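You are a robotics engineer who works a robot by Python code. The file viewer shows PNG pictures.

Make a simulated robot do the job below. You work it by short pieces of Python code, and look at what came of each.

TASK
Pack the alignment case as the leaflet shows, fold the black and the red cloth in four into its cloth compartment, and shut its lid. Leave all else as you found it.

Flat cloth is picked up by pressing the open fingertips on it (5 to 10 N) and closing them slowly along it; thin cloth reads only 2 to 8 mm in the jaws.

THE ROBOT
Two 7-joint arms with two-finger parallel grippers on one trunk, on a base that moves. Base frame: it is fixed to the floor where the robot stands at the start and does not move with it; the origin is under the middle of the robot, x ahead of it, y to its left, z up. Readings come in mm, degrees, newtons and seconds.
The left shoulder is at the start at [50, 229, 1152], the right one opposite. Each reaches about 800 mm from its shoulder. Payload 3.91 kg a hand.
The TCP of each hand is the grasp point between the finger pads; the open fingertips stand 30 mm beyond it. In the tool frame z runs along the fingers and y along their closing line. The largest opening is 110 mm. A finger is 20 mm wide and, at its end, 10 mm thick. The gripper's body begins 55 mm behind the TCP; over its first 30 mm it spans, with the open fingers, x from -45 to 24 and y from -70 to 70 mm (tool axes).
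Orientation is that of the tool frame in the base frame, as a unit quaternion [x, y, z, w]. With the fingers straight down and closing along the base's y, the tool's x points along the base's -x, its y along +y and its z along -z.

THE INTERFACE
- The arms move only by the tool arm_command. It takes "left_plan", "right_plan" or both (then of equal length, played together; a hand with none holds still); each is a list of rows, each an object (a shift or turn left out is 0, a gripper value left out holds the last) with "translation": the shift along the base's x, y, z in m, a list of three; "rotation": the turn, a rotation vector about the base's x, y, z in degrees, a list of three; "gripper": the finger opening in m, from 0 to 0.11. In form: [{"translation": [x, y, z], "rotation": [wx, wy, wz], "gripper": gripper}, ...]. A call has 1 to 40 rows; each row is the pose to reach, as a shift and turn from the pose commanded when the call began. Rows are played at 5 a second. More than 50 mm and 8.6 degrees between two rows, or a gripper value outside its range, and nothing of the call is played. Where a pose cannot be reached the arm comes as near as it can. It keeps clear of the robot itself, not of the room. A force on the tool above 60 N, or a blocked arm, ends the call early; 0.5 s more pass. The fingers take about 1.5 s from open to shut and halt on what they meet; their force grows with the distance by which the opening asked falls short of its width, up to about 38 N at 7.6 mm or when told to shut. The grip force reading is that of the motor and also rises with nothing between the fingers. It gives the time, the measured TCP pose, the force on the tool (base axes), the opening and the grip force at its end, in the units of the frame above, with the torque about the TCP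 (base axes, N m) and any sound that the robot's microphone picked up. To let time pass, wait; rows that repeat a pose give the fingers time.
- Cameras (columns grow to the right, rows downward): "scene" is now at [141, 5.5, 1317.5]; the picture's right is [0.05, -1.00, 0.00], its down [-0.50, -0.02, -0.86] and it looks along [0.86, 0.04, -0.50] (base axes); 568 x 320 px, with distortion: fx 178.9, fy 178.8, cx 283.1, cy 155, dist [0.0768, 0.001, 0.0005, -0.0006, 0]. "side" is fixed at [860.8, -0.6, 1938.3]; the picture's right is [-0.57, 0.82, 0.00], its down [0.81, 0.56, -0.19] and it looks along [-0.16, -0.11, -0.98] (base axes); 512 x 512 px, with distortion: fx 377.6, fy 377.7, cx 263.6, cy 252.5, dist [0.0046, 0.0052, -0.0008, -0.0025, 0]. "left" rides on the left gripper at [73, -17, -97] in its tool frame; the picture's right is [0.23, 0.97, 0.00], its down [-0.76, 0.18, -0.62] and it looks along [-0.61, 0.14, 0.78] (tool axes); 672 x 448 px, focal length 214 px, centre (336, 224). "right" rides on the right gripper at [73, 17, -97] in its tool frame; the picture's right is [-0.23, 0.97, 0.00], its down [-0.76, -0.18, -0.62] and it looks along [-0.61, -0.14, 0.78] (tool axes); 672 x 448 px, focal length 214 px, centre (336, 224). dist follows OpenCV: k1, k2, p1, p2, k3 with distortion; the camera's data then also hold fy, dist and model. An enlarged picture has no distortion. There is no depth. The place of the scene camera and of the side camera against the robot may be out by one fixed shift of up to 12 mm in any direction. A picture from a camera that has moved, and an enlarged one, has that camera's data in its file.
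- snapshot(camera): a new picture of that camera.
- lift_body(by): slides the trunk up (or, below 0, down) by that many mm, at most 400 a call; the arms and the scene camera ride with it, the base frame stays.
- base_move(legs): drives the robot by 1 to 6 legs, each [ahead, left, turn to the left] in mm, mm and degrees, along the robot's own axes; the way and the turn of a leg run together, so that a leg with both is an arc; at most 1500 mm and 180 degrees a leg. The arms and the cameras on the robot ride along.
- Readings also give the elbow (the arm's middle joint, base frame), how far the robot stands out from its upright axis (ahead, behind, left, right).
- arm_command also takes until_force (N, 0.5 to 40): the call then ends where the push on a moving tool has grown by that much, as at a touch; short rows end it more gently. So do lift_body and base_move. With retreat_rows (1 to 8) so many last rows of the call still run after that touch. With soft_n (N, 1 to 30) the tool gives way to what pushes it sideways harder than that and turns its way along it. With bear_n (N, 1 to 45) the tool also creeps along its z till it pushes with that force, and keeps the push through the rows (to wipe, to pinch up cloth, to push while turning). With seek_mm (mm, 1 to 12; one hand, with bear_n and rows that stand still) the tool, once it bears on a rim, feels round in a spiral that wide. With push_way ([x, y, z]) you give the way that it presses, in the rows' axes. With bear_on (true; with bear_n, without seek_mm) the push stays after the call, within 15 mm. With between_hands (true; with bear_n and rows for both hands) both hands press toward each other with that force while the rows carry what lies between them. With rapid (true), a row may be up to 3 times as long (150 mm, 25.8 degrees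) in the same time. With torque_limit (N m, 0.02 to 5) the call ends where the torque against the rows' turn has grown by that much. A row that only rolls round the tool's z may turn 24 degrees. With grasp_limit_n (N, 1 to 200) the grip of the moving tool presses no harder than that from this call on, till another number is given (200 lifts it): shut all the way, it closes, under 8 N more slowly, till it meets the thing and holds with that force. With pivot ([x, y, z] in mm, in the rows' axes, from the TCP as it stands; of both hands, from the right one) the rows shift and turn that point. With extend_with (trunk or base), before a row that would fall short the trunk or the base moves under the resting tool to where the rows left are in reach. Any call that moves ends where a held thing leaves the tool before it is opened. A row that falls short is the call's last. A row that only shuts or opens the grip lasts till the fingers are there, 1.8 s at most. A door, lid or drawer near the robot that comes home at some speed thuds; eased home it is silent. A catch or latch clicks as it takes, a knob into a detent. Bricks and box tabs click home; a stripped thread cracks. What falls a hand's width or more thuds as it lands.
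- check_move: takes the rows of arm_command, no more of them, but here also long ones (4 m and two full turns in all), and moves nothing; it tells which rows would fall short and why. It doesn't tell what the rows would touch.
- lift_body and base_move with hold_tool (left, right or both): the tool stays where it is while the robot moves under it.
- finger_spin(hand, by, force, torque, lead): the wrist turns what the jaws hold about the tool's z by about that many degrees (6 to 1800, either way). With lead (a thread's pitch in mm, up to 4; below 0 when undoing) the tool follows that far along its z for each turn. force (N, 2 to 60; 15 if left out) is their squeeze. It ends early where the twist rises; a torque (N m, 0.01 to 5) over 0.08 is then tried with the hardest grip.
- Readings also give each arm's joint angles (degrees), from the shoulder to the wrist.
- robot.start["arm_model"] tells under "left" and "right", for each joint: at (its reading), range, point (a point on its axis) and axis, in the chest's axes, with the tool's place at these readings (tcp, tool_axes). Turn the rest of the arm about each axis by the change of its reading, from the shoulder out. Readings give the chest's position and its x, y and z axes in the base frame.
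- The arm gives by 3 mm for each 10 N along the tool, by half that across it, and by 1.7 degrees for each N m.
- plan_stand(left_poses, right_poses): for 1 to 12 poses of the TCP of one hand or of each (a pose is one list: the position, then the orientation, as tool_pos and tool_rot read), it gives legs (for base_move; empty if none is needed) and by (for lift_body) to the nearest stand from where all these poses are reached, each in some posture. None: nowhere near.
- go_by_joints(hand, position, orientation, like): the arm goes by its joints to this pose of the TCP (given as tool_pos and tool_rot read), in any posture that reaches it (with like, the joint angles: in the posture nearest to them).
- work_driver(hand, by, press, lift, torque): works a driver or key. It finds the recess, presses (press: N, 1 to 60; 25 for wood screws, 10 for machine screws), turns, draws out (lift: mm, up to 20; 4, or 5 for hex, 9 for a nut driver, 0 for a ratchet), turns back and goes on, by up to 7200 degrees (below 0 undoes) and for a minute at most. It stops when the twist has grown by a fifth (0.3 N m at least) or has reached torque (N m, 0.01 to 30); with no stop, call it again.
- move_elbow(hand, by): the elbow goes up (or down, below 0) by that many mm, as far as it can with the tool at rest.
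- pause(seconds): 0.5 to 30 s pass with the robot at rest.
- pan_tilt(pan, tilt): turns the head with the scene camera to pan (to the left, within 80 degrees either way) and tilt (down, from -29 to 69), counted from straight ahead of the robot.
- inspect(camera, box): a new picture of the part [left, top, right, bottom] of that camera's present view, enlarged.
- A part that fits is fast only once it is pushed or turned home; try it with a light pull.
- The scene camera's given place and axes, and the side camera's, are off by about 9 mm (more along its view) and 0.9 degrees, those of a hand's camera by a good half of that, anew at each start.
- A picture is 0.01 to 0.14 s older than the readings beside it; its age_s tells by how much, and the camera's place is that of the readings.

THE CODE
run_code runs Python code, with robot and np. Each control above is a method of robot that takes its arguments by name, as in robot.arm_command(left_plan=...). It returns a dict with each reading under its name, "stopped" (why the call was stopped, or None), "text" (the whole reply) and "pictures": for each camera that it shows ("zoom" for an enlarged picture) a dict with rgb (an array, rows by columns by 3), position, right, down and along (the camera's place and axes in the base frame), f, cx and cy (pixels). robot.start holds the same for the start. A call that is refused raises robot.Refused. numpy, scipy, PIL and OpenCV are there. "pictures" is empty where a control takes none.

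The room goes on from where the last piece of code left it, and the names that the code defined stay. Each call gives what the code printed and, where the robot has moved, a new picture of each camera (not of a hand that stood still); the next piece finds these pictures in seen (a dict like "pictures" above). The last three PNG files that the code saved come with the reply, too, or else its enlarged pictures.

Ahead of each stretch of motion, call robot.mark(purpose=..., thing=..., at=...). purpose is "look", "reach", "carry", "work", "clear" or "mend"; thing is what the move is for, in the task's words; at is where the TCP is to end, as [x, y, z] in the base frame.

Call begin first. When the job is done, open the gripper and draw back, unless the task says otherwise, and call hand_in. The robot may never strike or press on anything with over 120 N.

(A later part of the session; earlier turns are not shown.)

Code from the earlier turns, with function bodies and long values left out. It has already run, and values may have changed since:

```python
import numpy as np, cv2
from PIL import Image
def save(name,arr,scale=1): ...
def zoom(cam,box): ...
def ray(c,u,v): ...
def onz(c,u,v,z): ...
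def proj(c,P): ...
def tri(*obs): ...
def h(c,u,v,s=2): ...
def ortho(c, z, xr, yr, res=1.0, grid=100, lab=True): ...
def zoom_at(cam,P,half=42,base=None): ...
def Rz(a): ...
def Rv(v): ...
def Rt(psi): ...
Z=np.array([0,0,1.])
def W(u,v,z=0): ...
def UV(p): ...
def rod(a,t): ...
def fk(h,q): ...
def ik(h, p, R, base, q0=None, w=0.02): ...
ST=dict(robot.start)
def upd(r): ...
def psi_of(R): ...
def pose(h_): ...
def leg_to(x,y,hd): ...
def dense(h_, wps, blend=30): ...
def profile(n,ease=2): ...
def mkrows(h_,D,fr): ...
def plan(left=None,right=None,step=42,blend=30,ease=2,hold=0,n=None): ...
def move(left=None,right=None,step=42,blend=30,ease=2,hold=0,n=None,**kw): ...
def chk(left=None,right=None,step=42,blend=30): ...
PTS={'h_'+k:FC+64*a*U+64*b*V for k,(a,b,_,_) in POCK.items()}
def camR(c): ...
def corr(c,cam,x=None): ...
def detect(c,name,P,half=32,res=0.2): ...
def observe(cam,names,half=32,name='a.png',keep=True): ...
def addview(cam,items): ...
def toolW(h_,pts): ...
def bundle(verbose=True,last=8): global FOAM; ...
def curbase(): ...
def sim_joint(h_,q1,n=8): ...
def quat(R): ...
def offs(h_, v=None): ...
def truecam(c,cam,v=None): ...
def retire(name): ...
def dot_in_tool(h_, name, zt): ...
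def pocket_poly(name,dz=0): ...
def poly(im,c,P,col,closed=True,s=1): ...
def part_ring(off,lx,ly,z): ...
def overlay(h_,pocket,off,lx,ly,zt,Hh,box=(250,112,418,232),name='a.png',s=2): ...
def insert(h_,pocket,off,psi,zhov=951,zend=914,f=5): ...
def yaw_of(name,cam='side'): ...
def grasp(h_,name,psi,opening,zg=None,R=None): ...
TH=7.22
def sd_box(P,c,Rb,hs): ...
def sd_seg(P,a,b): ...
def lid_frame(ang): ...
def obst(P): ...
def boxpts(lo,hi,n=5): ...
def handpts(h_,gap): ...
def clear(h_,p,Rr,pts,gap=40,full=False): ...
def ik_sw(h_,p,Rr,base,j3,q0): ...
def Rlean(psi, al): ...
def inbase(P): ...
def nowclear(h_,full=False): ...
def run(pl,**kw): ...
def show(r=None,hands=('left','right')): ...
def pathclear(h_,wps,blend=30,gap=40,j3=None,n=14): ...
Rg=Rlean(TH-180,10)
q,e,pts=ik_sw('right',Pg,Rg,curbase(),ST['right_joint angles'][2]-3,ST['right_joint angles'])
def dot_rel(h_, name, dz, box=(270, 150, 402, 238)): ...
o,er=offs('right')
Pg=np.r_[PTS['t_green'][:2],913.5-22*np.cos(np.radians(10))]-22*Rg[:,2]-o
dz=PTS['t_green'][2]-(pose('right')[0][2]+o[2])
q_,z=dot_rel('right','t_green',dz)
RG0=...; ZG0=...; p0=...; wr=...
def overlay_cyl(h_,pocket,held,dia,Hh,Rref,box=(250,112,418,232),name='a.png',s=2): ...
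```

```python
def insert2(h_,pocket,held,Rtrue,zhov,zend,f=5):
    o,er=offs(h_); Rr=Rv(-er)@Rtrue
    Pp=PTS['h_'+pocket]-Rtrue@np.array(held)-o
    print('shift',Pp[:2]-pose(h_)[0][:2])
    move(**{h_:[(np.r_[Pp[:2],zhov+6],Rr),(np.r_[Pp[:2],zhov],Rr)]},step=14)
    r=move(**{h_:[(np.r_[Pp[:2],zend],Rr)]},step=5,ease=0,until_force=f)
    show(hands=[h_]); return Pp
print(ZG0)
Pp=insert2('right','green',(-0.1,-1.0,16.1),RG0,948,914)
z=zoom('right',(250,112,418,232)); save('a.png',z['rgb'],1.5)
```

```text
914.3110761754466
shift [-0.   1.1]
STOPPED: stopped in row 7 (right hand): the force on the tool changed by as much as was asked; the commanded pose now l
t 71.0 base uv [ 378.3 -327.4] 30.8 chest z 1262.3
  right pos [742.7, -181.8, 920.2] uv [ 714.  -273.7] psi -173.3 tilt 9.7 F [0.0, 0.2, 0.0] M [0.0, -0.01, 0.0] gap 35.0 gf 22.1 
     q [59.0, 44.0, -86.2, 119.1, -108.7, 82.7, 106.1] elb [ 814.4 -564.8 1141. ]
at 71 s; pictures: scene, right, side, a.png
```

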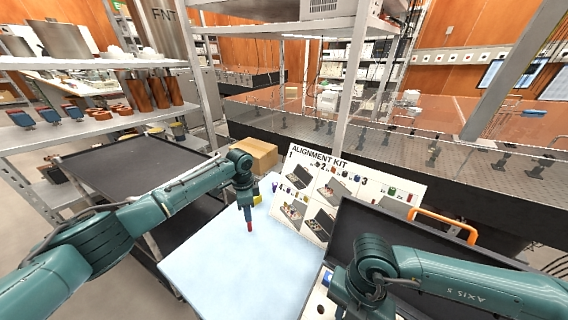

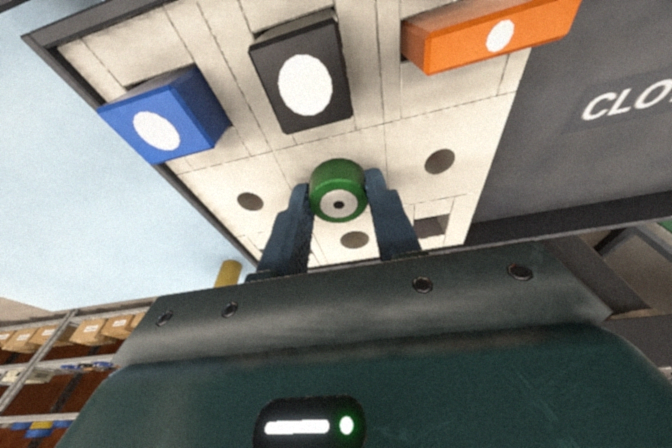

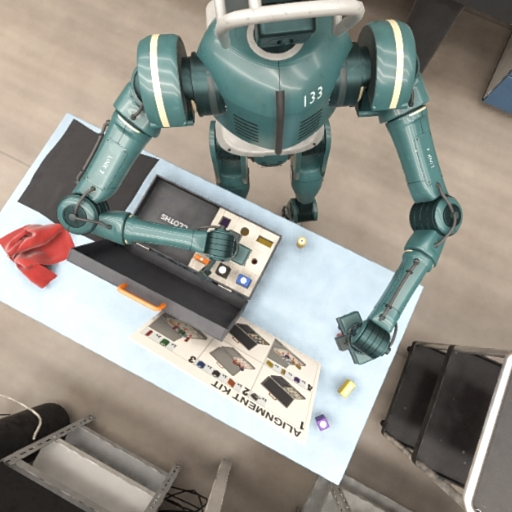

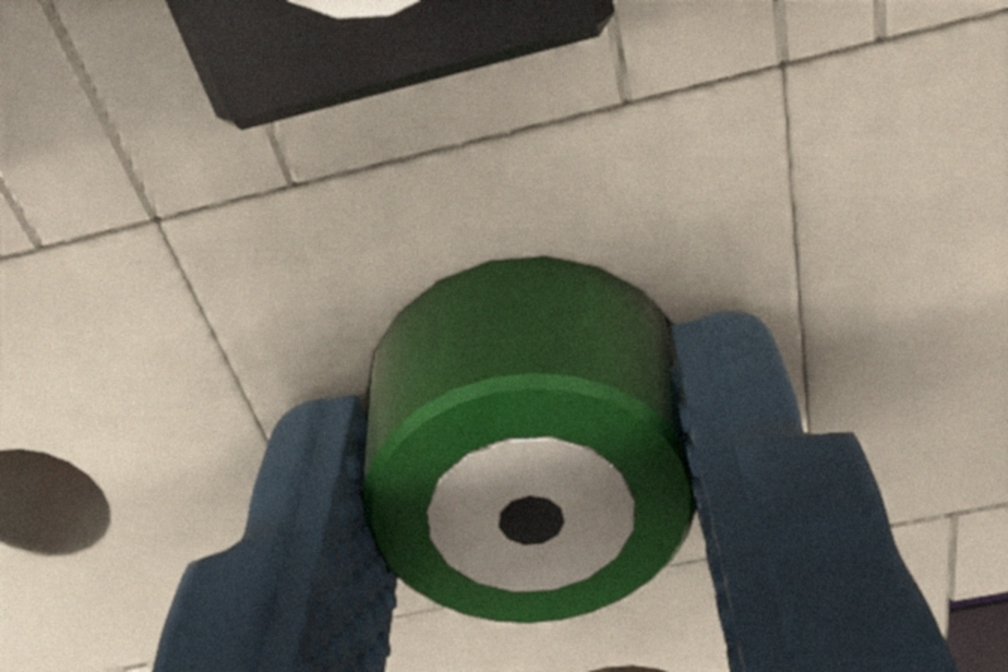

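```python
p0,_=pose('right')
robot.mark(purpose='clear',thing='green cylinder',at=[float(p0[0]),float(p0[1]),980.])
move(right=[(None,None,47)],n=1)
R2=Rlean(TH-185,44); G2=np.r_[PTS['t_red2'][:2],899.]; P2=G2-19*R2[:,2]; print(UV(P2))
PRE2=P2+W(52,-6,72)
wr=[(p0+W(0,0,65),None,47),(W(800,-460,1155),Rlean(TH-182,12),44),(W(1010,-490,1160),Rlean(TH-185,12),40),(W(1005,-462,1050),Rlean(TH-185,28),38),(PRE2,R2,36)]
pathclear('right',wr,60,40,j3=-75,n=18); chk(right=wr,blend=60)
for j3 in(-75,-110,-125,-140):
  for t in(1,.5,0):
    p=P2+t*(PRE2-P2); q,e,pts=ik_sw('right',p,R2,curbase(),j3,[80,55,j3,70,-60,80,40]); print(j3,t,round(e),q,round(pts[3][2]),clear('right',p,R2,pts,34))
```

```text
[ 906.3 -437.7  912.7]
    [ 714.  -273.7  920.2] 0 [  49.   42.  -75.  119. -113.   90.  103.] {'cam-lid': 28, 'finger-table': 31, 'fore-lid': 59}
    [ 714.3 -274.4  963.7] 0 [  56.   44.  -75.  123. -106.   92.  107.] {'cam-lid': 47, 'fore-lid': 58, 'finger-table': 74}
    [ 721.5 -290.1  999.4] 0 [ 62.  48. -75. 126. -99.  93. 107.] {'cam-lid': 55, 'fore-lid': 71, 'cam-handle': 76}
    [ 735.4 -320.2 1027.6] 0 [ 67.  56. -75. 129. -92.  93. 104.] {'cam-lid': 53, 'cam-handle': 68, 'fore-lid': 100}
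    [ 749.6 -350.9 1055.5] 0 [ 73.  63. -75. 131. -86.  93.  99.] {'cam-lid': 58, 'cam-handle': 66, 'finger-lid': 107}
    [ 763.8 -381.5 1083.5] 0 [ 78.  70. -75. 131. -80.  95.  93.] {'cam-handle': 70, 'cam-lid': 77, 'finger-lid': 106}
    [ 777.9 -412.2 1111.4] 0 [ 83.  77. -75. 130. -74.  98.  87.] {'cam-handle': 85, 'cam-lid': 101, 'finger-lid': 105}
    [ 795.6 -439.9 1136.1] 0 [ 88.  81. -75. 127. -71. 103.  81.] {'finger-lid': 99, 'cam-handle': 103, 'finger-handle': 116}
    [ 823.7 -458.9 1151.2] 0 [ 90.  82. -75. 120. -70. 106.  75.] {'finger-lid': 81, 'finger-handle': 95, 'body-handle': 118}
    [ 862.5 -468.9 1156.5] 0 [ 90.  80. -75. 112. -73. 109.  69.] {'finger-lid': 56, 'finger-handle': 62, 'body-handle': 107}
    [ 905.9 -475.1 1157.5] 0 [ 90.  76. -75. 101. -76. 110.  63.] {'finger-handle': 31, 'finger-lid': 50, 'body-handle': 106}
    [ 949.3 -481.3 1158.6] 0 [ 90.  72. -75.  90. -80. 112.  56.] {'finger-handle': 34, 'finger-lid': 63, 'body-leaf': 108}
    [ 985.6 -484.9 1152.9] 0 [ 90.  68. -76.  79. -83. 112.  50.] {'finger-handle': 52, 'finger-lid': 74, 'finger-leaf': 103}
    [1004.6 -481.9 1130.5] 0 [ 87.  63. -76.  70. -84. 112.  45.] {'finger-handle': 59, 'finger-lid': 70, 'body-leaf': 91}
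    [1006.9 -472.7 1092.1] 0 [ 82.  59. -75.  63. -83. 112.  42.] {'finger-lid': 57, 'body-leaf': 62, 'finger-handle': 63}
    [ 999.6 -462.4 1052.2] 0 [ 77.  55. -75.  57. -81. 112.  40.] {'body-leaf': 45, 'finger-lid': 56, 'body-handle': 59}
    [ 981.6 -452.8 1017.2] 0 [ 74.  52. -79.  52. -75. 112.  38.] {'body-leaf': 40, 'body-handle': 45, 'finger-lid': 51}
    [ 958.3 -443.7  984.7] 1 [ 71.  49. -84.  49. -68. 112.  37.] {'body-lid': 34, 'body-leaf': 35, 'finger-lid': 40}
20 rows: every row is in reach
-75 1 1 [ 71.4  49.4 -83.8  48.7 -68.4 112.   36.9] 1195 {'body-lid': 34, 'body-leaf': 35, 'finger-lid': 40}
-75 0.5 0 [ 62.2  51.  -75.   55.3 -72.6 109.1  40.1] 1169 {'fore-lid': 14, 'body-lid': 25, 'body-leaf': 31}
-75 0 0 [ 57.   52.1 -75.   60.2 -72.4 103.4  41.6] 1155 {'fore-lid': -14, 'body-lid': 17, 'finger-lid': 23}
-110 1 0 [  82.9   48.1 -110.    48.   -52.4  105.6   32.5] 1228 {'body-lid': 34, 'body-leaf': 35, 'finger-lid': 40}
-110 0.5 0 [  79.5   50.5 -110.    55.3  -52.6   99.    34.8] 1217 {'body-lid': 25, 'body-leaf': 31, 'finger-lid': 32}
-110 0 0 [  75.6   51.6 -110.    60.2  -53.1   92.9   36.2] 1204 {'fore-lid': 8, 'body-lid': 17, 'finger-lid': 23}
-125 1 0 [  89.    46.  -125.    48.   -42.6  102.1   29.2] 1247 {'body-lid': 34, 'body-leaf': 35, 'finger-lid': 40}
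-125 0.5 0 [  86.4   48.2 -125.    55.3  -43.3   95.2   31.3] 1237 {'body-lid': 25, 'body-leaf': 31, 'finger-lid': 32}
-125 0 0 [  82.9   49.1 -125.    60.2  -43.9   88.8   32.5] 1224 {'fore-lid': 15, 'body-lid': 17, 'finger-lid': 23}
-140 1 0 [  94.1   42.6 -140.    48.   -32.1   98.9   25. ] 1264 {'body-lid': 34, 'body-leaf': 35, 'finger-lid': 40}
-140 0.5 0 [  92.3   44.4 -140.    55.3  -32.9   91.7   26.8] 1256 {'body-lid': 25, 'body-leaf': 31, 'finger-lid': 32}
-140 0 0 [  89.3   45.2 -140.    60.2  -33.4   85.1   27.8] 1244 {'body-lid': 17, 'fore-lid': 21, 'fore-handle': 23}
at 72 s; pictures: scene, right, side
```

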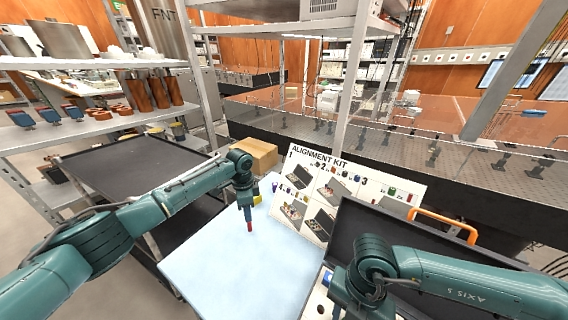

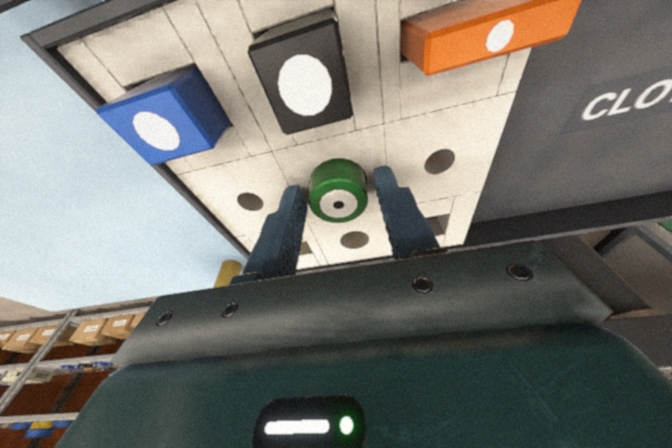

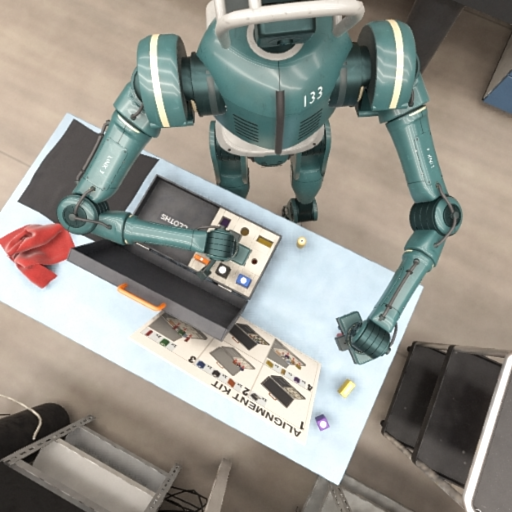

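```python
robot.mark(purpose='reach',thing='red pin behind the lid',at=[float(x) for x in P2])
move(right=wr,blend=60); show(hands=['right']); print(nowclear('right'))
observe('right',['t_red2'],half=32,name='a.png'); bundle(False,1); print(offs('right'),PTS['t_red2'])
dzE=1258-ST['right_elbow'][2]; r=upd(robot.move_elbow(hand='right',by=float(dzE))); show(hands=['right']); print(nowclear('right'),r['stopped'])
```

```text
t 76.0 base uv [ 378.3 -327.4] 30.8 chest z 1262.8
  right pos [1006.8, -319.9, 984.5] uv [ 958.6 -443.9] psi -177.9 tilt 44.2 F [-0.7, -0.2, -0.3] M [0.02, -0.05, -0.01] gap 38.1 gf 0.0 
     q [68.6, 48.9, -77.6, 48.0, -72.3, 114.3, 37.1] elb [ 825.5 -581.4 1187. ]
{'body-lid': 35, 'body-leaf': 36, 'finger-lid': 40}
   right t_red2 [-4.3  2.1  0. ]
right 76.0 [0.38, -1.26, -0.9, -0.04, -0.06, 0.07] res [0.0]
(array([ 0.4, -1.4, -1. ]), array([-0. , -0.1,  0.1])) [ 941.3 -320.6  911.3]
t 77.8 base uv [ 378.3 -327.4] 30.8 chest z 1263.3
  right pos [1006.5, -319.4, 985.3] uv [ 958.4 -443.4] psi -177.7 tilt 44.1 F [-0.4, -0.5, -0.4] M [0.03, -0.01, -0.03] gap 38.1 gf 0.0 
     q [91.7, 44.4, -133.2, 47.9, -37.2, 100.5, 26.9] elb [ 841.9 -554.4 1257.2]
{'body-lid': 34, 'body-leaf': 35, 'finger-lid': 40} None
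at 78 s; pictures: scene, right, side, a.png
```

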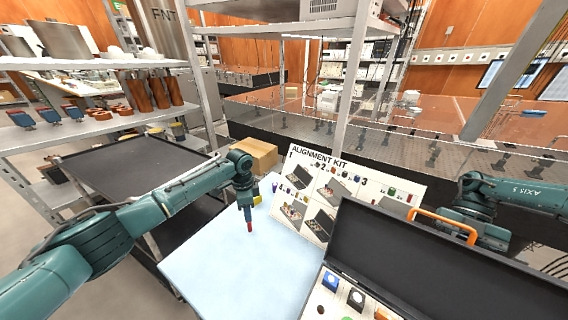

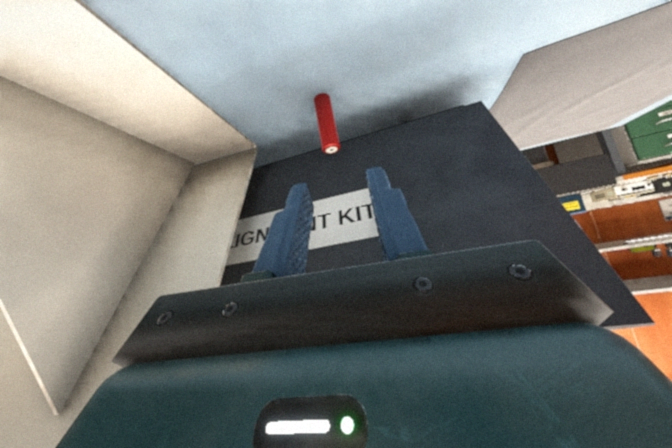

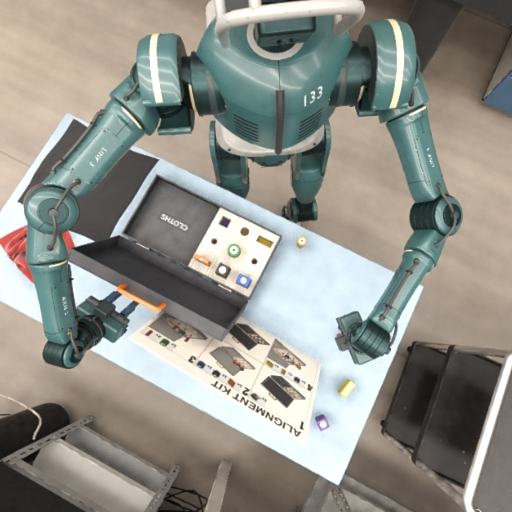

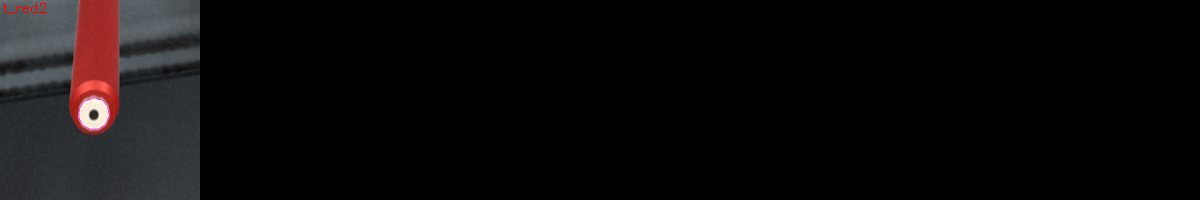

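```python
observe('right',['t_red2'],half=32,name=None); bundle(False,1); o,er=offs('right'); print(o,PTS['t_red2'])
G2=np.r_[PTS['t_red2'][:2],PTS['t_red2'][2]-11.]; P2=G2-19*R2[:,2]-o
move(right=[(P2+W(17,-1,22),R2,36)],step=22); show(hands=['right']); print(nowclear('right',True))
observe('right',['t_red2'],half=32,name='a.png'); bundle(False,1); o,er=offs('right'); print(o,PTS['t_red2'])
z=truecam(zoom('right',[236,70,436,203]),'right'); im=z['rgb'].copy(); t=np.linspace(0,2*np.pi,30); ring=np.stack([np.cos(t),np.sin(t),0*t],1)*8
for zz in(PTS['t_red2'][2]-1.5,859): poly(im,z,ring+np.r_[PTS['t_red2'][:2],zz],(0,255,0))
save('b.png',im,1.5)
```

```text
right t_red2 [-1.6  4.4  0. ]
right 77.8 [0.04, -3.13, -0.4, -0.08, -0.02, 0.16] res [0.0]
[ 0.  -3.5 -0.5] [ 941.5 -320.2  911.7]
t 79.1 base uv [ 378.3 -327.4] 30.8 chest z 1263.1
  right pos [971.7, -315.9, 936.3] uv [ 924.3 -435.5] psi -177.8 tilt 44.3 F [-0.3, -0.1, -0.3] M [-0.01, -0.01, 0.01] gap 38.1 gf 0.0 
     q [84.8, 48.2, -124.6, 56.5, -43.2, 93.2, 31.8] elb [ 835.5 -574.6 1232. ]
{'body-lid': 23, 'body-leaf': 27, 'finger-lid': 29, 'fore-lid': 37, 'fore-handle': 37, 'flange-lid': 43, 'body-handle': 48, 'finger-table': 50}
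   right t_red2 [0.2 2.7 0. ]
right 79.1 [-0.11, -2.15, 0.05, -0.03, 0.0, 0.09] res [0.0]
[-0.1 -2.4  0.1] [ 941.6 -319.9  911.8]
at 79 s; pictures: scene, right, side, a.png, b.png
```

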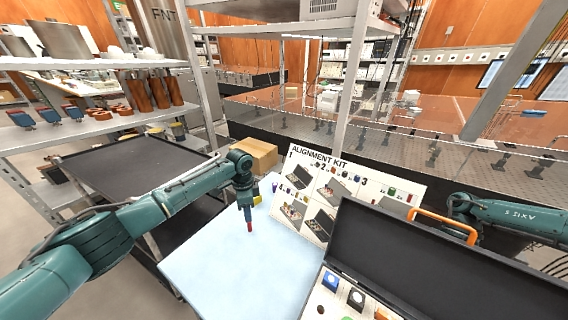

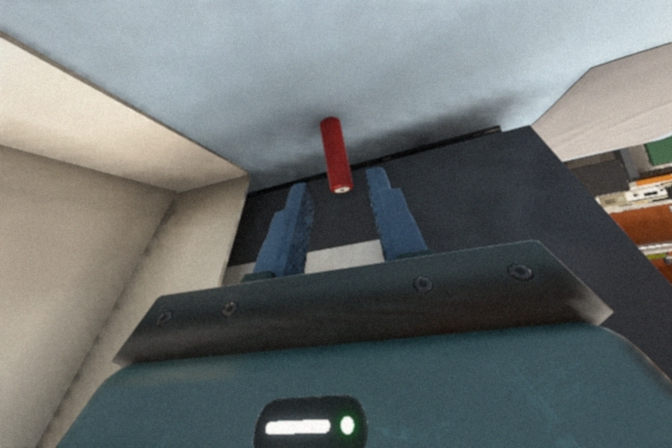

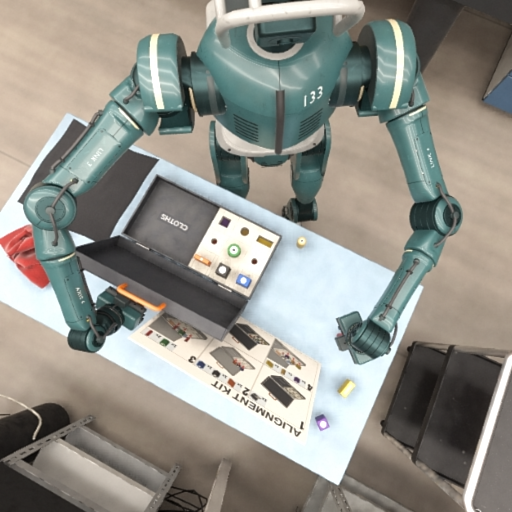

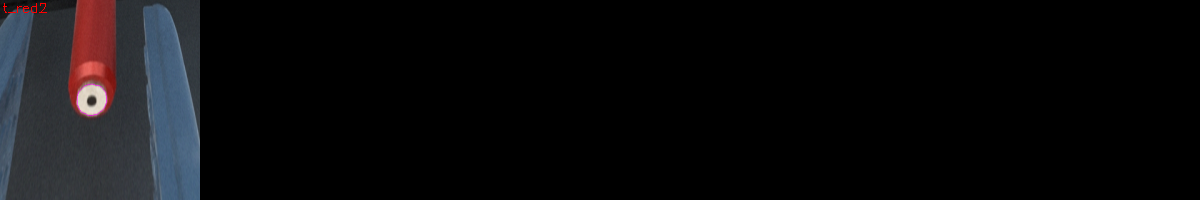

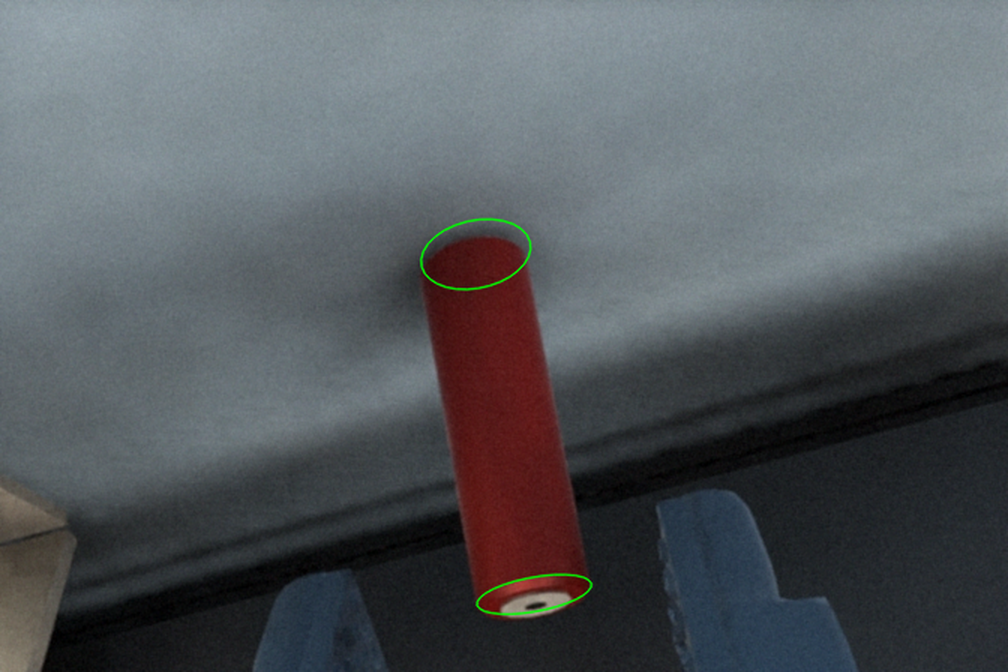

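```python
G2=np.r_[PTS['t_red2'][:2],PTS['t_red2'][2]-10.5]; P2=G2-19*R2[:,2]-o
move(right=[(P2,R2,34)],step=12); show(hands=['right']); print(nowclear('right',True))
z=corr(zoom('right',[256,110,416,217+20]),'right'); c=z; im=z['rgb'].copy()
p,Rr=pose('right'); HELD=Rr.T@(PTS['t_red2']-p-o); print(HELD)
c=overlay_cyl('right',None,HELD,15.5,52,Rr,box=(240,110,432,238))
```

```text
t 80.3 base uv [ 378.3 -327.4] 30.8 chest z 1263.1
  right pos [954.4, -316.5, 915.4] uv [ 907.1 -433.9] psi -177.6 tilt 44.0 F [-0.4, 0.0, -0.2] M [-0.01, -0.02, 0.01] gap 35.0 gf 0.0 
     q [83.0, 49.3, -124.6, 60.5, -43.9, 88.8, 32.8] elb [ 833.6 -580.4 1226. ]
{'body-lid': 16, 'fore-lid': 17, 'finger-lid': 23, 'body-leaf': 24, 'fore-handle': 26, 'finger-table': 29, 'flange-lid': 36, 'flange-handle': 51}
[-6.6  0.5 11.5]
at 80 s; pictures: scene, right, side, a.png
```

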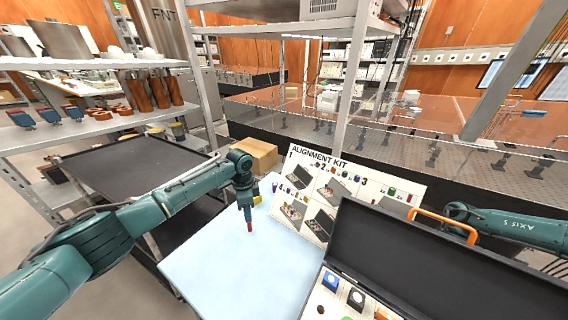

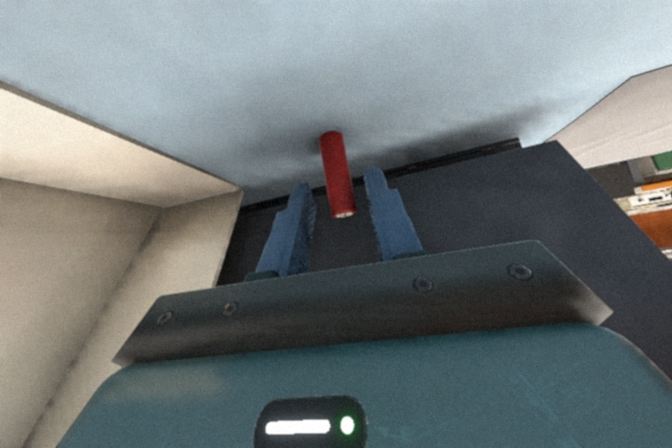

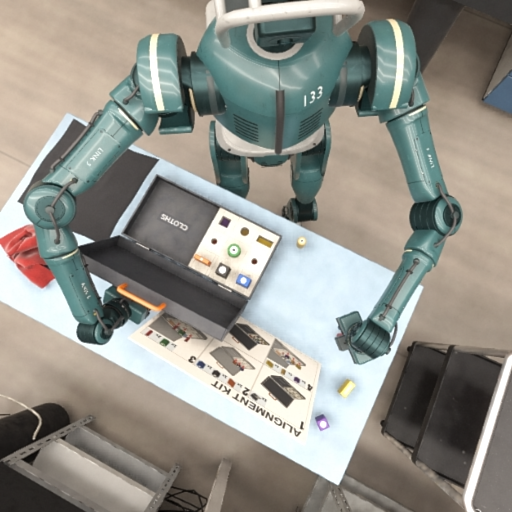

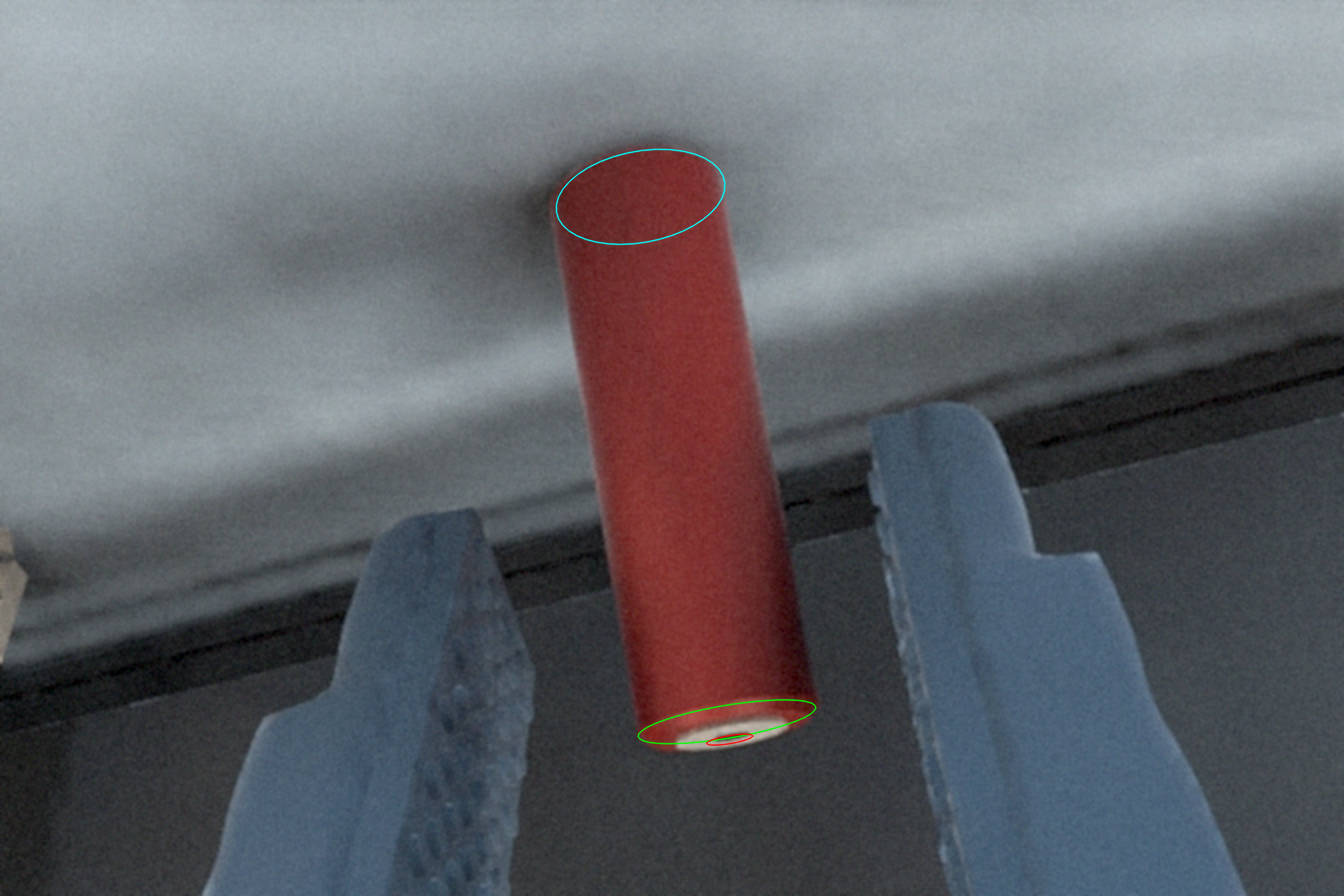

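```python
move(right=[(None,None,0)],n=1,grasp_limit_n=28); show(hands=['right']); print(nowclear('right'))
p0,RG0=pose('right'); HELD=np.array([HELD[0],0,HELD[2]])
c=overlay_cyl('right',None,HELD,15.5,52,RG0,box=(240,110,432,238))
Hp=PTS['h_redR']
for ps in(-215,-230,-245,-260):
    Rin=Rz(ps+177.6)@RG0; Pin=np.r_[Hp[:2],917.]-Rin@HELD
    for j3 in(-80,-110):
        q,e,pts=ik_sw('right',Pin,Rin,curbase(),j3,[50,60,j3,120,-80,60,120]); print(ps,j3,round(e),q,UV(pts[3]),clear('right',Pin,Rin,pts,16))
```

```text
t 81.9 base uv [ 378.3 -327.4] 30.8 chest z 1263.1
  right pos [954.5, -316.5, 915.1] uv [ 907.2 -434. ] psi -177.6 tilt 44.0 F [-0.6, 0.0, -0.3] M [-0.01, -0.03, 0.0] gap 14.6 gf 23.1 
     q [83.0, 49.3, -124.6, 60.4, -43.9, 88.8, 32.8] elb [ 833.6 -580.4 1226. ]
{'body-lid': 16, 'fore-lid': 17, 'finger-lid': 24}
-215 -80 0 [ 44.1  71.7 -80.  117.1 -70.9  50.7  96.9] [ 754.6 -703.2 1182.4] {'cam-lid': 1, 'wrist-lid': 14, 'body-lid': 18}
-215 -110 0 [  70.1   71.  -110.   117.1  -62.8   42.9   92.3] [ 776.4 -688.8 1216.3] {'cam-lid': 1, 'wrist-lid': 14, 'body-lid': 18}
-230 -80 0 [ 39.6  76.9 -80.  123.  -76.4  36.9 109.7] [ 739.2 -723.2 1196.4] {'body-lid': 26, 'cam-lid': 32, 'finger-table': 34}
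-230 -110 0 [  66.7   76.3 -110.   123.   -70.4   30.8  106.4] [ 757.4 -711.6 1220.7] {'body-lid': 26, 'cam-lid': 32, 'finger-table': 34}
-245 -80 0 [ 34.3  80.5 -80.  128.9 -93.8  23.9 133.5] [ 727.1 -736.3 1206.9] {'finger-table': 34, 'body-lid': 36, 'cam-table': 58}
-245 -110 0 [  62.3   80.1 -110.   128.9  -92.3   19.1  134.2] [ 742.2 -726.9 1223.7] {'finger-table': 34, 'body-lid': 36, 'cam-table': 58}
-260 -80 7 [  17.6   81.7  -67.3  132.9 -123.9   18.3  169. ] [ 714.  -745.9 1205.2] {'finger-table': 34, 'body-lid': 49, 'cam-table': 58}
-260 -110 11 [  44.6   82.6  -95.4  132.2 -121.8   14.7  169. ] [ 726.5 -739.3 1219.3] {'finger-table': 34, 'body-lid': 49, 'cam-table': 58}
at 82 s; pictures: scene, right, side, a.png
```

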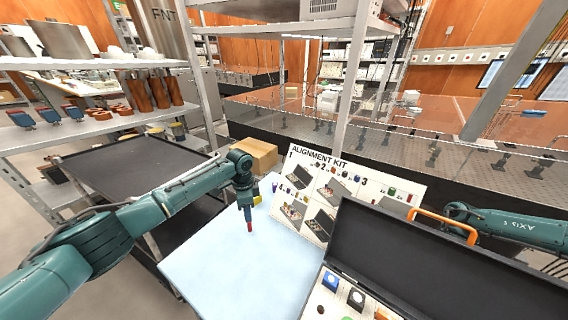

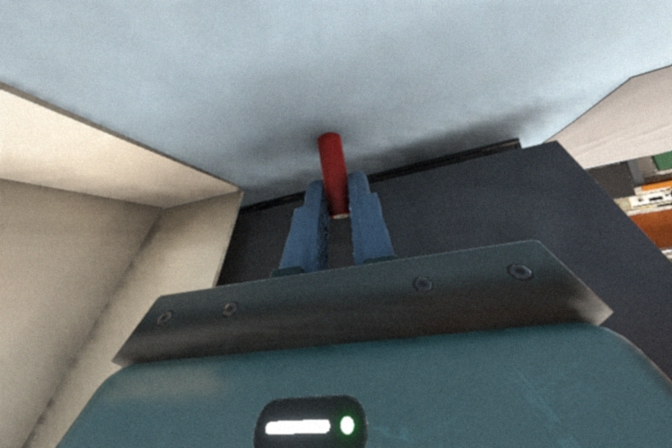

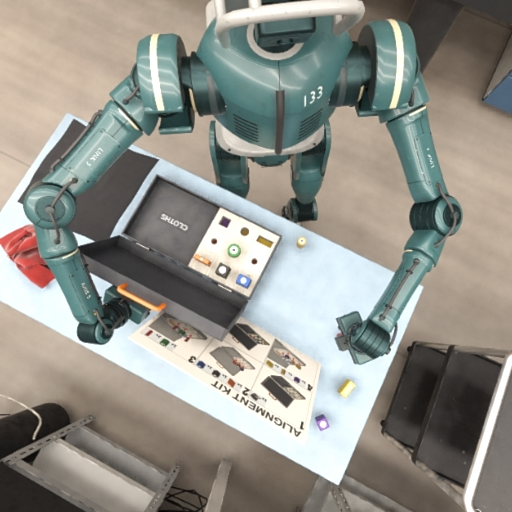

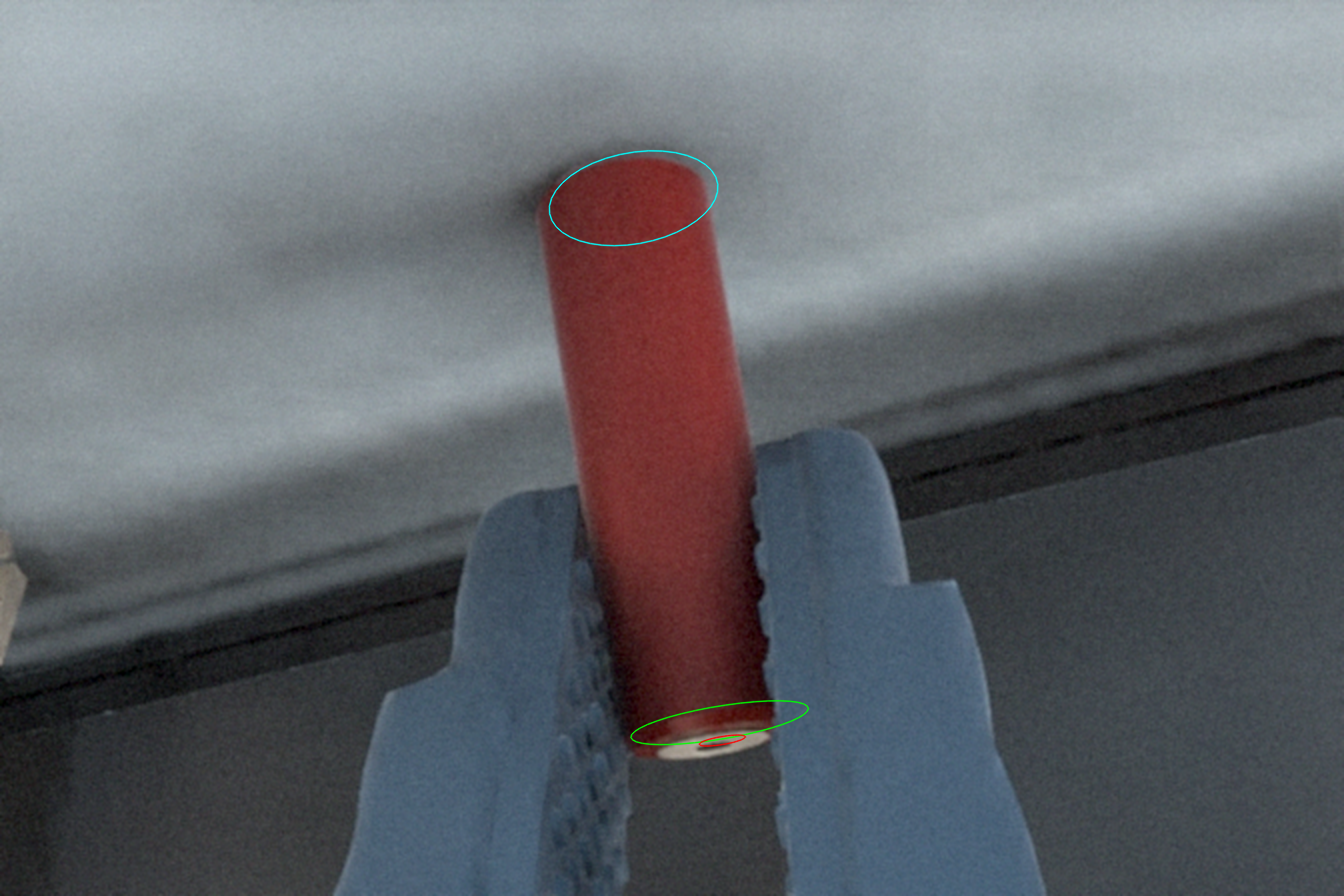

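```python
HELD=np.array([HELD[0]-.2,-0.85,HELD[2]-.1])
Rin=Rz(-235+177.6)@RG0; Pin=np.r_[Hp[:2],917.]-Rin@HELD
wr=[(p0+W(52,-8,72),RG0),(W(1005,-465,1050),Rlean(TH-185,28)),(W(1010,-495,1165),Rlean(TH-190,14)),(W(810,-470,1170),Rlean(-210,18)),(W(730,-375,1040),Rlean(-232,40)),(Pin+[2,1.5,42],Rin)]
pathclear('right',wr,60,16,j3=-95,n=20); chk(right=wr,blend=60)
```

```text
[ 907.2 -434.   915.1] 0 [ 68.  52. -95.  60. -61.  97.  39.] {'fore-lid': 2, 'body-lid': 16, 'finger-lid': 24}
    [ 930.5 -437.5  947.4] 0 [ 72.  51. -95.  56. -61. 103.  38.] {'body-lid': 24, 'body-leaf': 28, 'fore-lid': 30}
    [ 953.4 -442.3  979. ] 0 [ 76.  50. -95.  50. -61. 108.  36.] {'body-lid': 31, 'body-leaf': 34, 'finger-lid': 39}
    [ 975.1 -450.2 1009. ] 0 [ 80.  51. -95.  51. -64. 108.  36.] {'body-leaf': 39, 'body-handle': 43, 'body-lid': 47}
    [ 994.  -460.4 1038.6] 0 [ 85.  54. -95.  55. -69. 107.  37.] {'body-leaf': 45, 'body-handle': 53, 'finger-lid': 56}
    [1004.7 -470.7 1072.5] 0 [ 91.  58. -95.  59. -72. 106.  40.] {'body-leaf': 54, 'finger-lid': 55, 'finger-handle': 68}
    [1007.6 -480.8 1110.4] 0 [ 96.  61. -95.  64. -74. 107.  43.] {'finger-lid': 62, 'finger-handle': 64, 'body-leaf': 79}
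    [1001.3 -487.9 1141.8] 0 [101.  65. -95.  71. -75. 107.  48.] {'finger-handle': 66, 'finger-lid': 74, 'body-leaf': 104}
    [ 981.  -490.  1160.5] 0 [105.  69. -95.  78. -74. 108.  56.] {'finger-handle': 61, 'finger-lid': 77, 'body-leaf': 119}
    [ 947.  -487.1 1166.6] 0 [107.  74. -95.  88. -71. 107.  67.] {'finger-handle': 50, 'finger-lid': 68, 'body-leaf': 124}
    [ 907.3 -482.2 1167.6] 0 [108.  79. -95.  99. -69. 106.  78.] {'finger-handle': 48, 'finger-lid': 59, 'body-handle': 120}
    [ 867.6 -477.2 1168.5] 0 [110.  84. -95. 108. -66. 104.  89.] {'finger-lid': 62, 'finger-handle': 65, 'body-handle': 113}
    [ 831.9 -469.3 1164.1] 0 [111.  88. -95. 117. -64. 101. 100.] {'finger-lid': 76, 'finger-handle': 88, 'body-handle': 110}
    [ 803.6 -456.  1149.6] 0 [108.  91. -95. 123. -63.  95. 107.] {'finger-lid': 90, 'body-handle': 103, 'finger-handle': 105}
    [ 782.5 -437.3 1125.2] 0 [102.  93. -95. 128. -62.  86. 111.] {'cam-lid': 89, 'body-handle': 89, 'body-lid': 94}
    [ 764.7 -416.2 1096.3] 0 [ 94.  93. -95. 131. -64.  75. 114.] {'cam-lid': 67, 'body-lid': 73, 'body-handle': 82}
    [ 746.9 -395.  1067.4] 0 [ 86.  93. -95. 134. -66.  63. 117.] {'body-lid': 67, 'cam-lid': 71, 'body-handle': 83}
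    [ 732.2 -376.3 1036.1] 0 [ 76.  91. -95. 135. -68.  51. 119.] {'body-lid': 64, 'cam-lid': 74, 'body-handle': 81}
    [ 722.8 -361.8 1000.7] 0 [ 67.  87. -95. 133. -73.  42. 119.] {'body-lid': 57, 'cam-lid': 68, 'wrist-lid': 78}
    [ 715.8 -348.9  962.5] 0 [ 58.  82. -95. 130. -77.  34. 119.] {'body-lid': 46, 'cam-lid': 59, 'wrist-lid': 67}
21 rows: every row is in reach
at 82 s; pictures: scene, side
```

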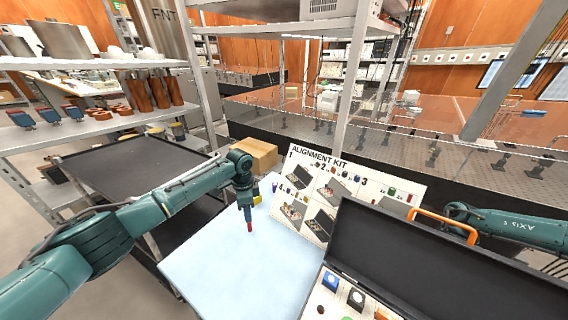

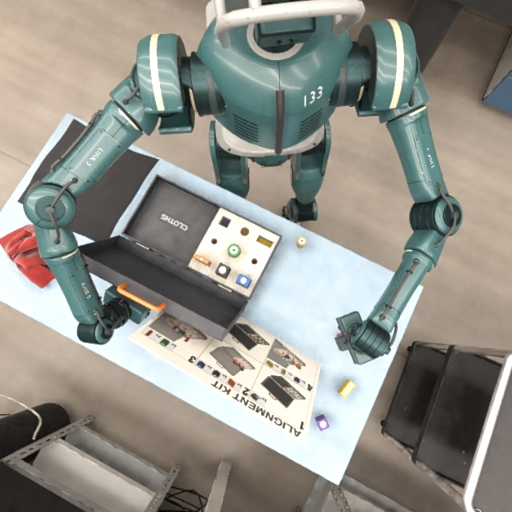

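```python
robot.mark(purpose='carry',thing='red pin',at=[float(x) for x in Pin])
move(right=wr,blend=60,step=36); show(hands=['right']); print(nowclear('right'))
observe('right',['h_redR','h_brass','h_purple','h_redL','h_yellow'],half=28,name='b.png'); bundle(False,1); print(offs('right'))
c=overlay_cyl('right','redR',HELD,15.5,52,RG0,box=(225,85,447,233))
```

```text
t 87.2 base uv [ 378.3 -327.4] 30.8 chest z 1262.5
  right pos [754.1, -256.8, 961.9] uv [ 715.8 -349.5] psi 124.7 tilt 43.7 F [-0.5, -0.2, -0.6] M [0.04, -0.03, -0.05] gap 14.6 gf 22.6 
     q [86.4, 81.4, -124.8, 130.5, -73.5, 30.1, 117.2] elb [ 745.5 -726.6 1246.9]
{'body-lid': 46, 'cam-lid': 60, 'wrist-lid': 68}
   right h_redR [5.8 1.8 0. ]
   right h_brass [7.5 0.1 0. ]
   right h_purple [7.3 1.2 0. ]
right 87.2 [-3.88, -2.63, 0.7, -0.02, 0.37, 0.07] res [0.1, 0.0, 0.1]
(array([-4.1, -2.7,  1. ]), array([-0. ,  0.4,  0.1]))
at 87 s; pictures: scene, right, side, b.png, a.png
```

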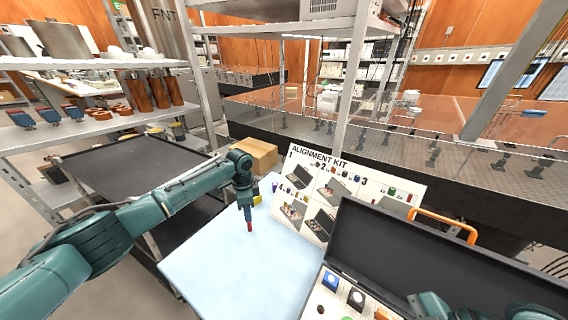

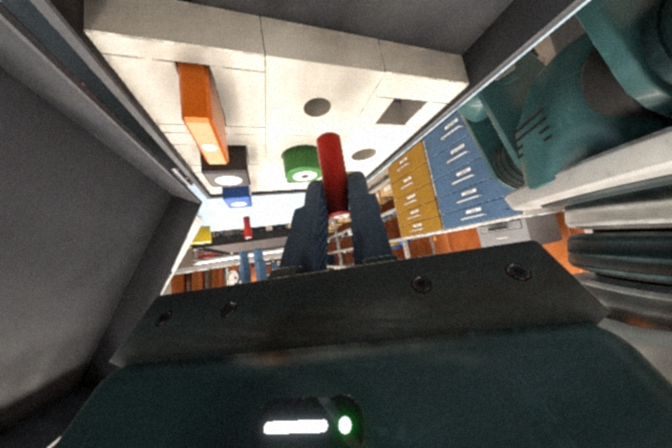

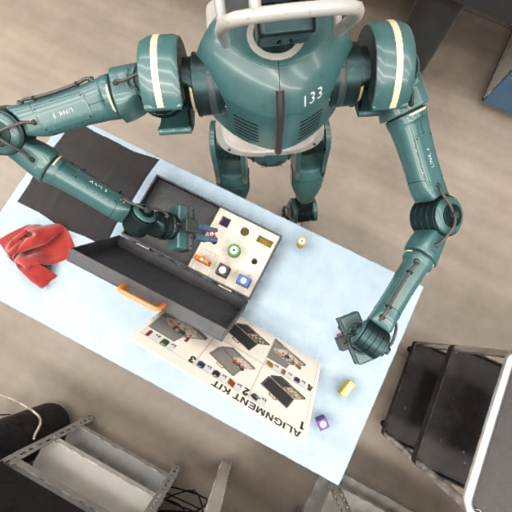

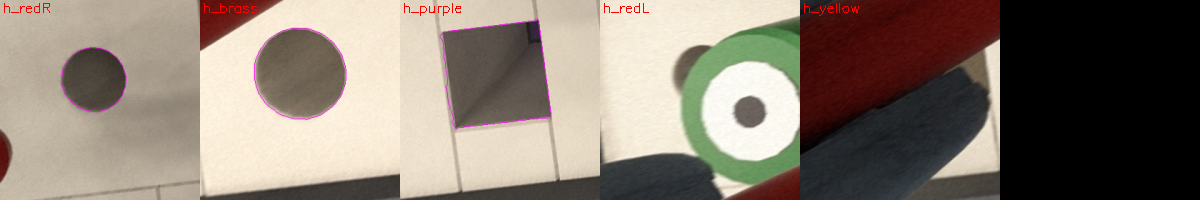

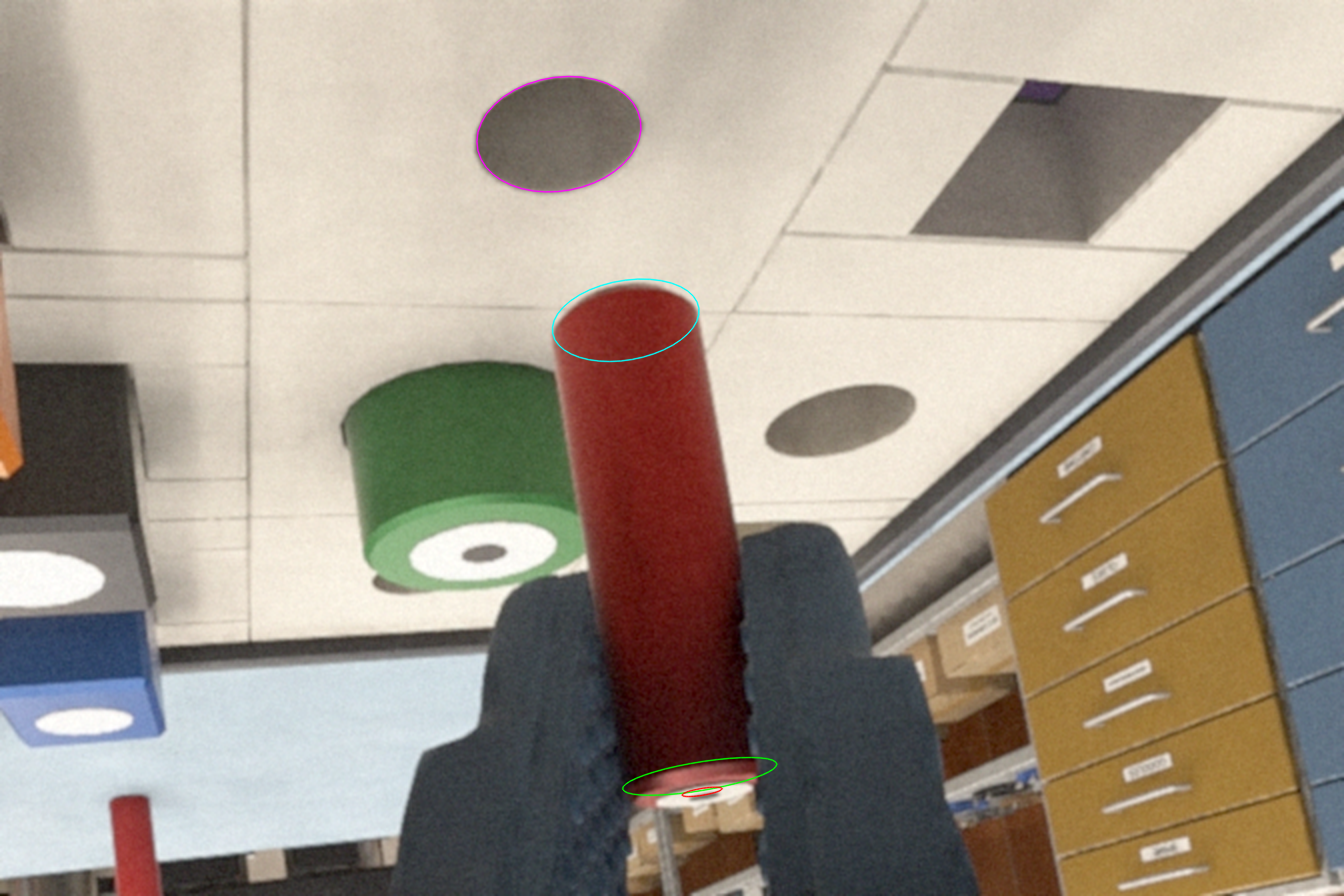

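```python
o,er=offs('right'); p,Rr=pose('right'); Rtr=Rv(er)@Rr; top=p+o+Rtr@HELD; print('model top',top,'pocket',PTS['h_redR'],'axis',100*Rtr@RG0.T@Z)
z=corr(zoom_at('side',top,42),'side'); Q,im=detect(z,'t_red2',top,20); print(Q); save('a.png',ortho(z,top[2],(top[0]-25,top[0]+25),(top[1]-25,top[1]+25),0.07,5))
```

```text
model top [ 743.4 -248.5  959.4] pocket [ 745.9 -246.5  886.1] axis [  0.7   0.7 100. ]
[ 741.7 -246.3  959.4]
at 87 s; pictures: a.png
```

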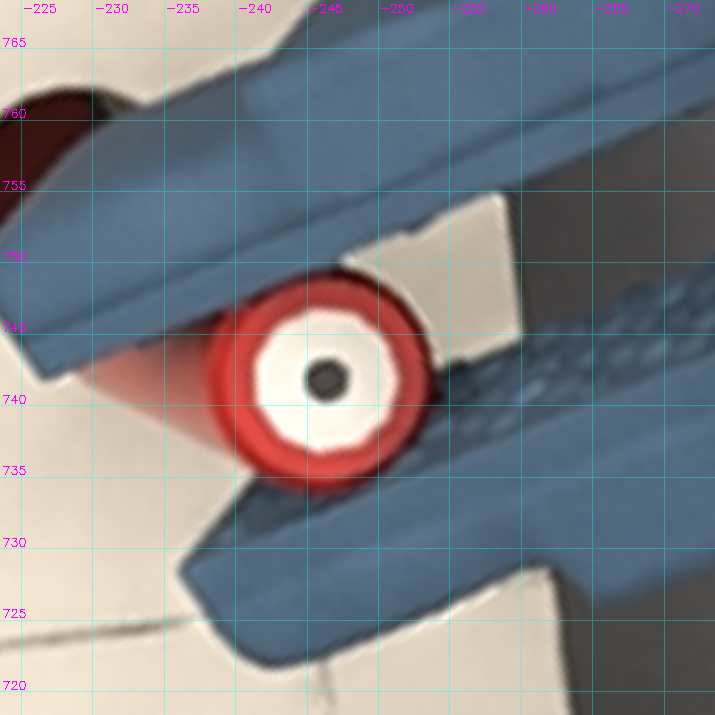

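```python
observe('side',['h_redL','h_brass','h_yellow','h_purple'],name=None,keep=False)
HELD2=HELD+Rtr.T@(Q-top+[0,0,-0.4]); print(HELD2)
Pp=insert2('right','redR',HELD2,Rin,949,913)
z=zoom('right',(250,112,418,232)); save('a.png',z['rgb'],1.5)
```

```text
side h_redL [-0.1 -0.1  0. ]
   side h_brass [0.  0.1 0. ]
   side h_yellow [0.1 0.  0. ]
   side h_purple [0.1 0.1 0. ]
[-8.5 -0.8 13.6]
shift [ 4.2 -0.2]
STOPPED: stopped in row 8 (right hand): the force on the tool changed by as much as was asked; the commanded pose now l
t 90.2 base uv [ 378.3 -327.4] 30.8 chest z 1262.4
  right pos [757.5, -256.7, 919.7] uv [ 719.2 -349.9] psi 125.1 tilt 43.6 F [-0.4, 0.1, -0.4] M [0.05, -0.02, -0.03] gap 14.6 gf 22.2 
     q [79.6, 76.5, -125.6, 124.5, -70.6, 23.4, 110.0] elb [ 762.2 -708.5 1234.9]
at 90 s; pictures: scene, right, side, a.png
```

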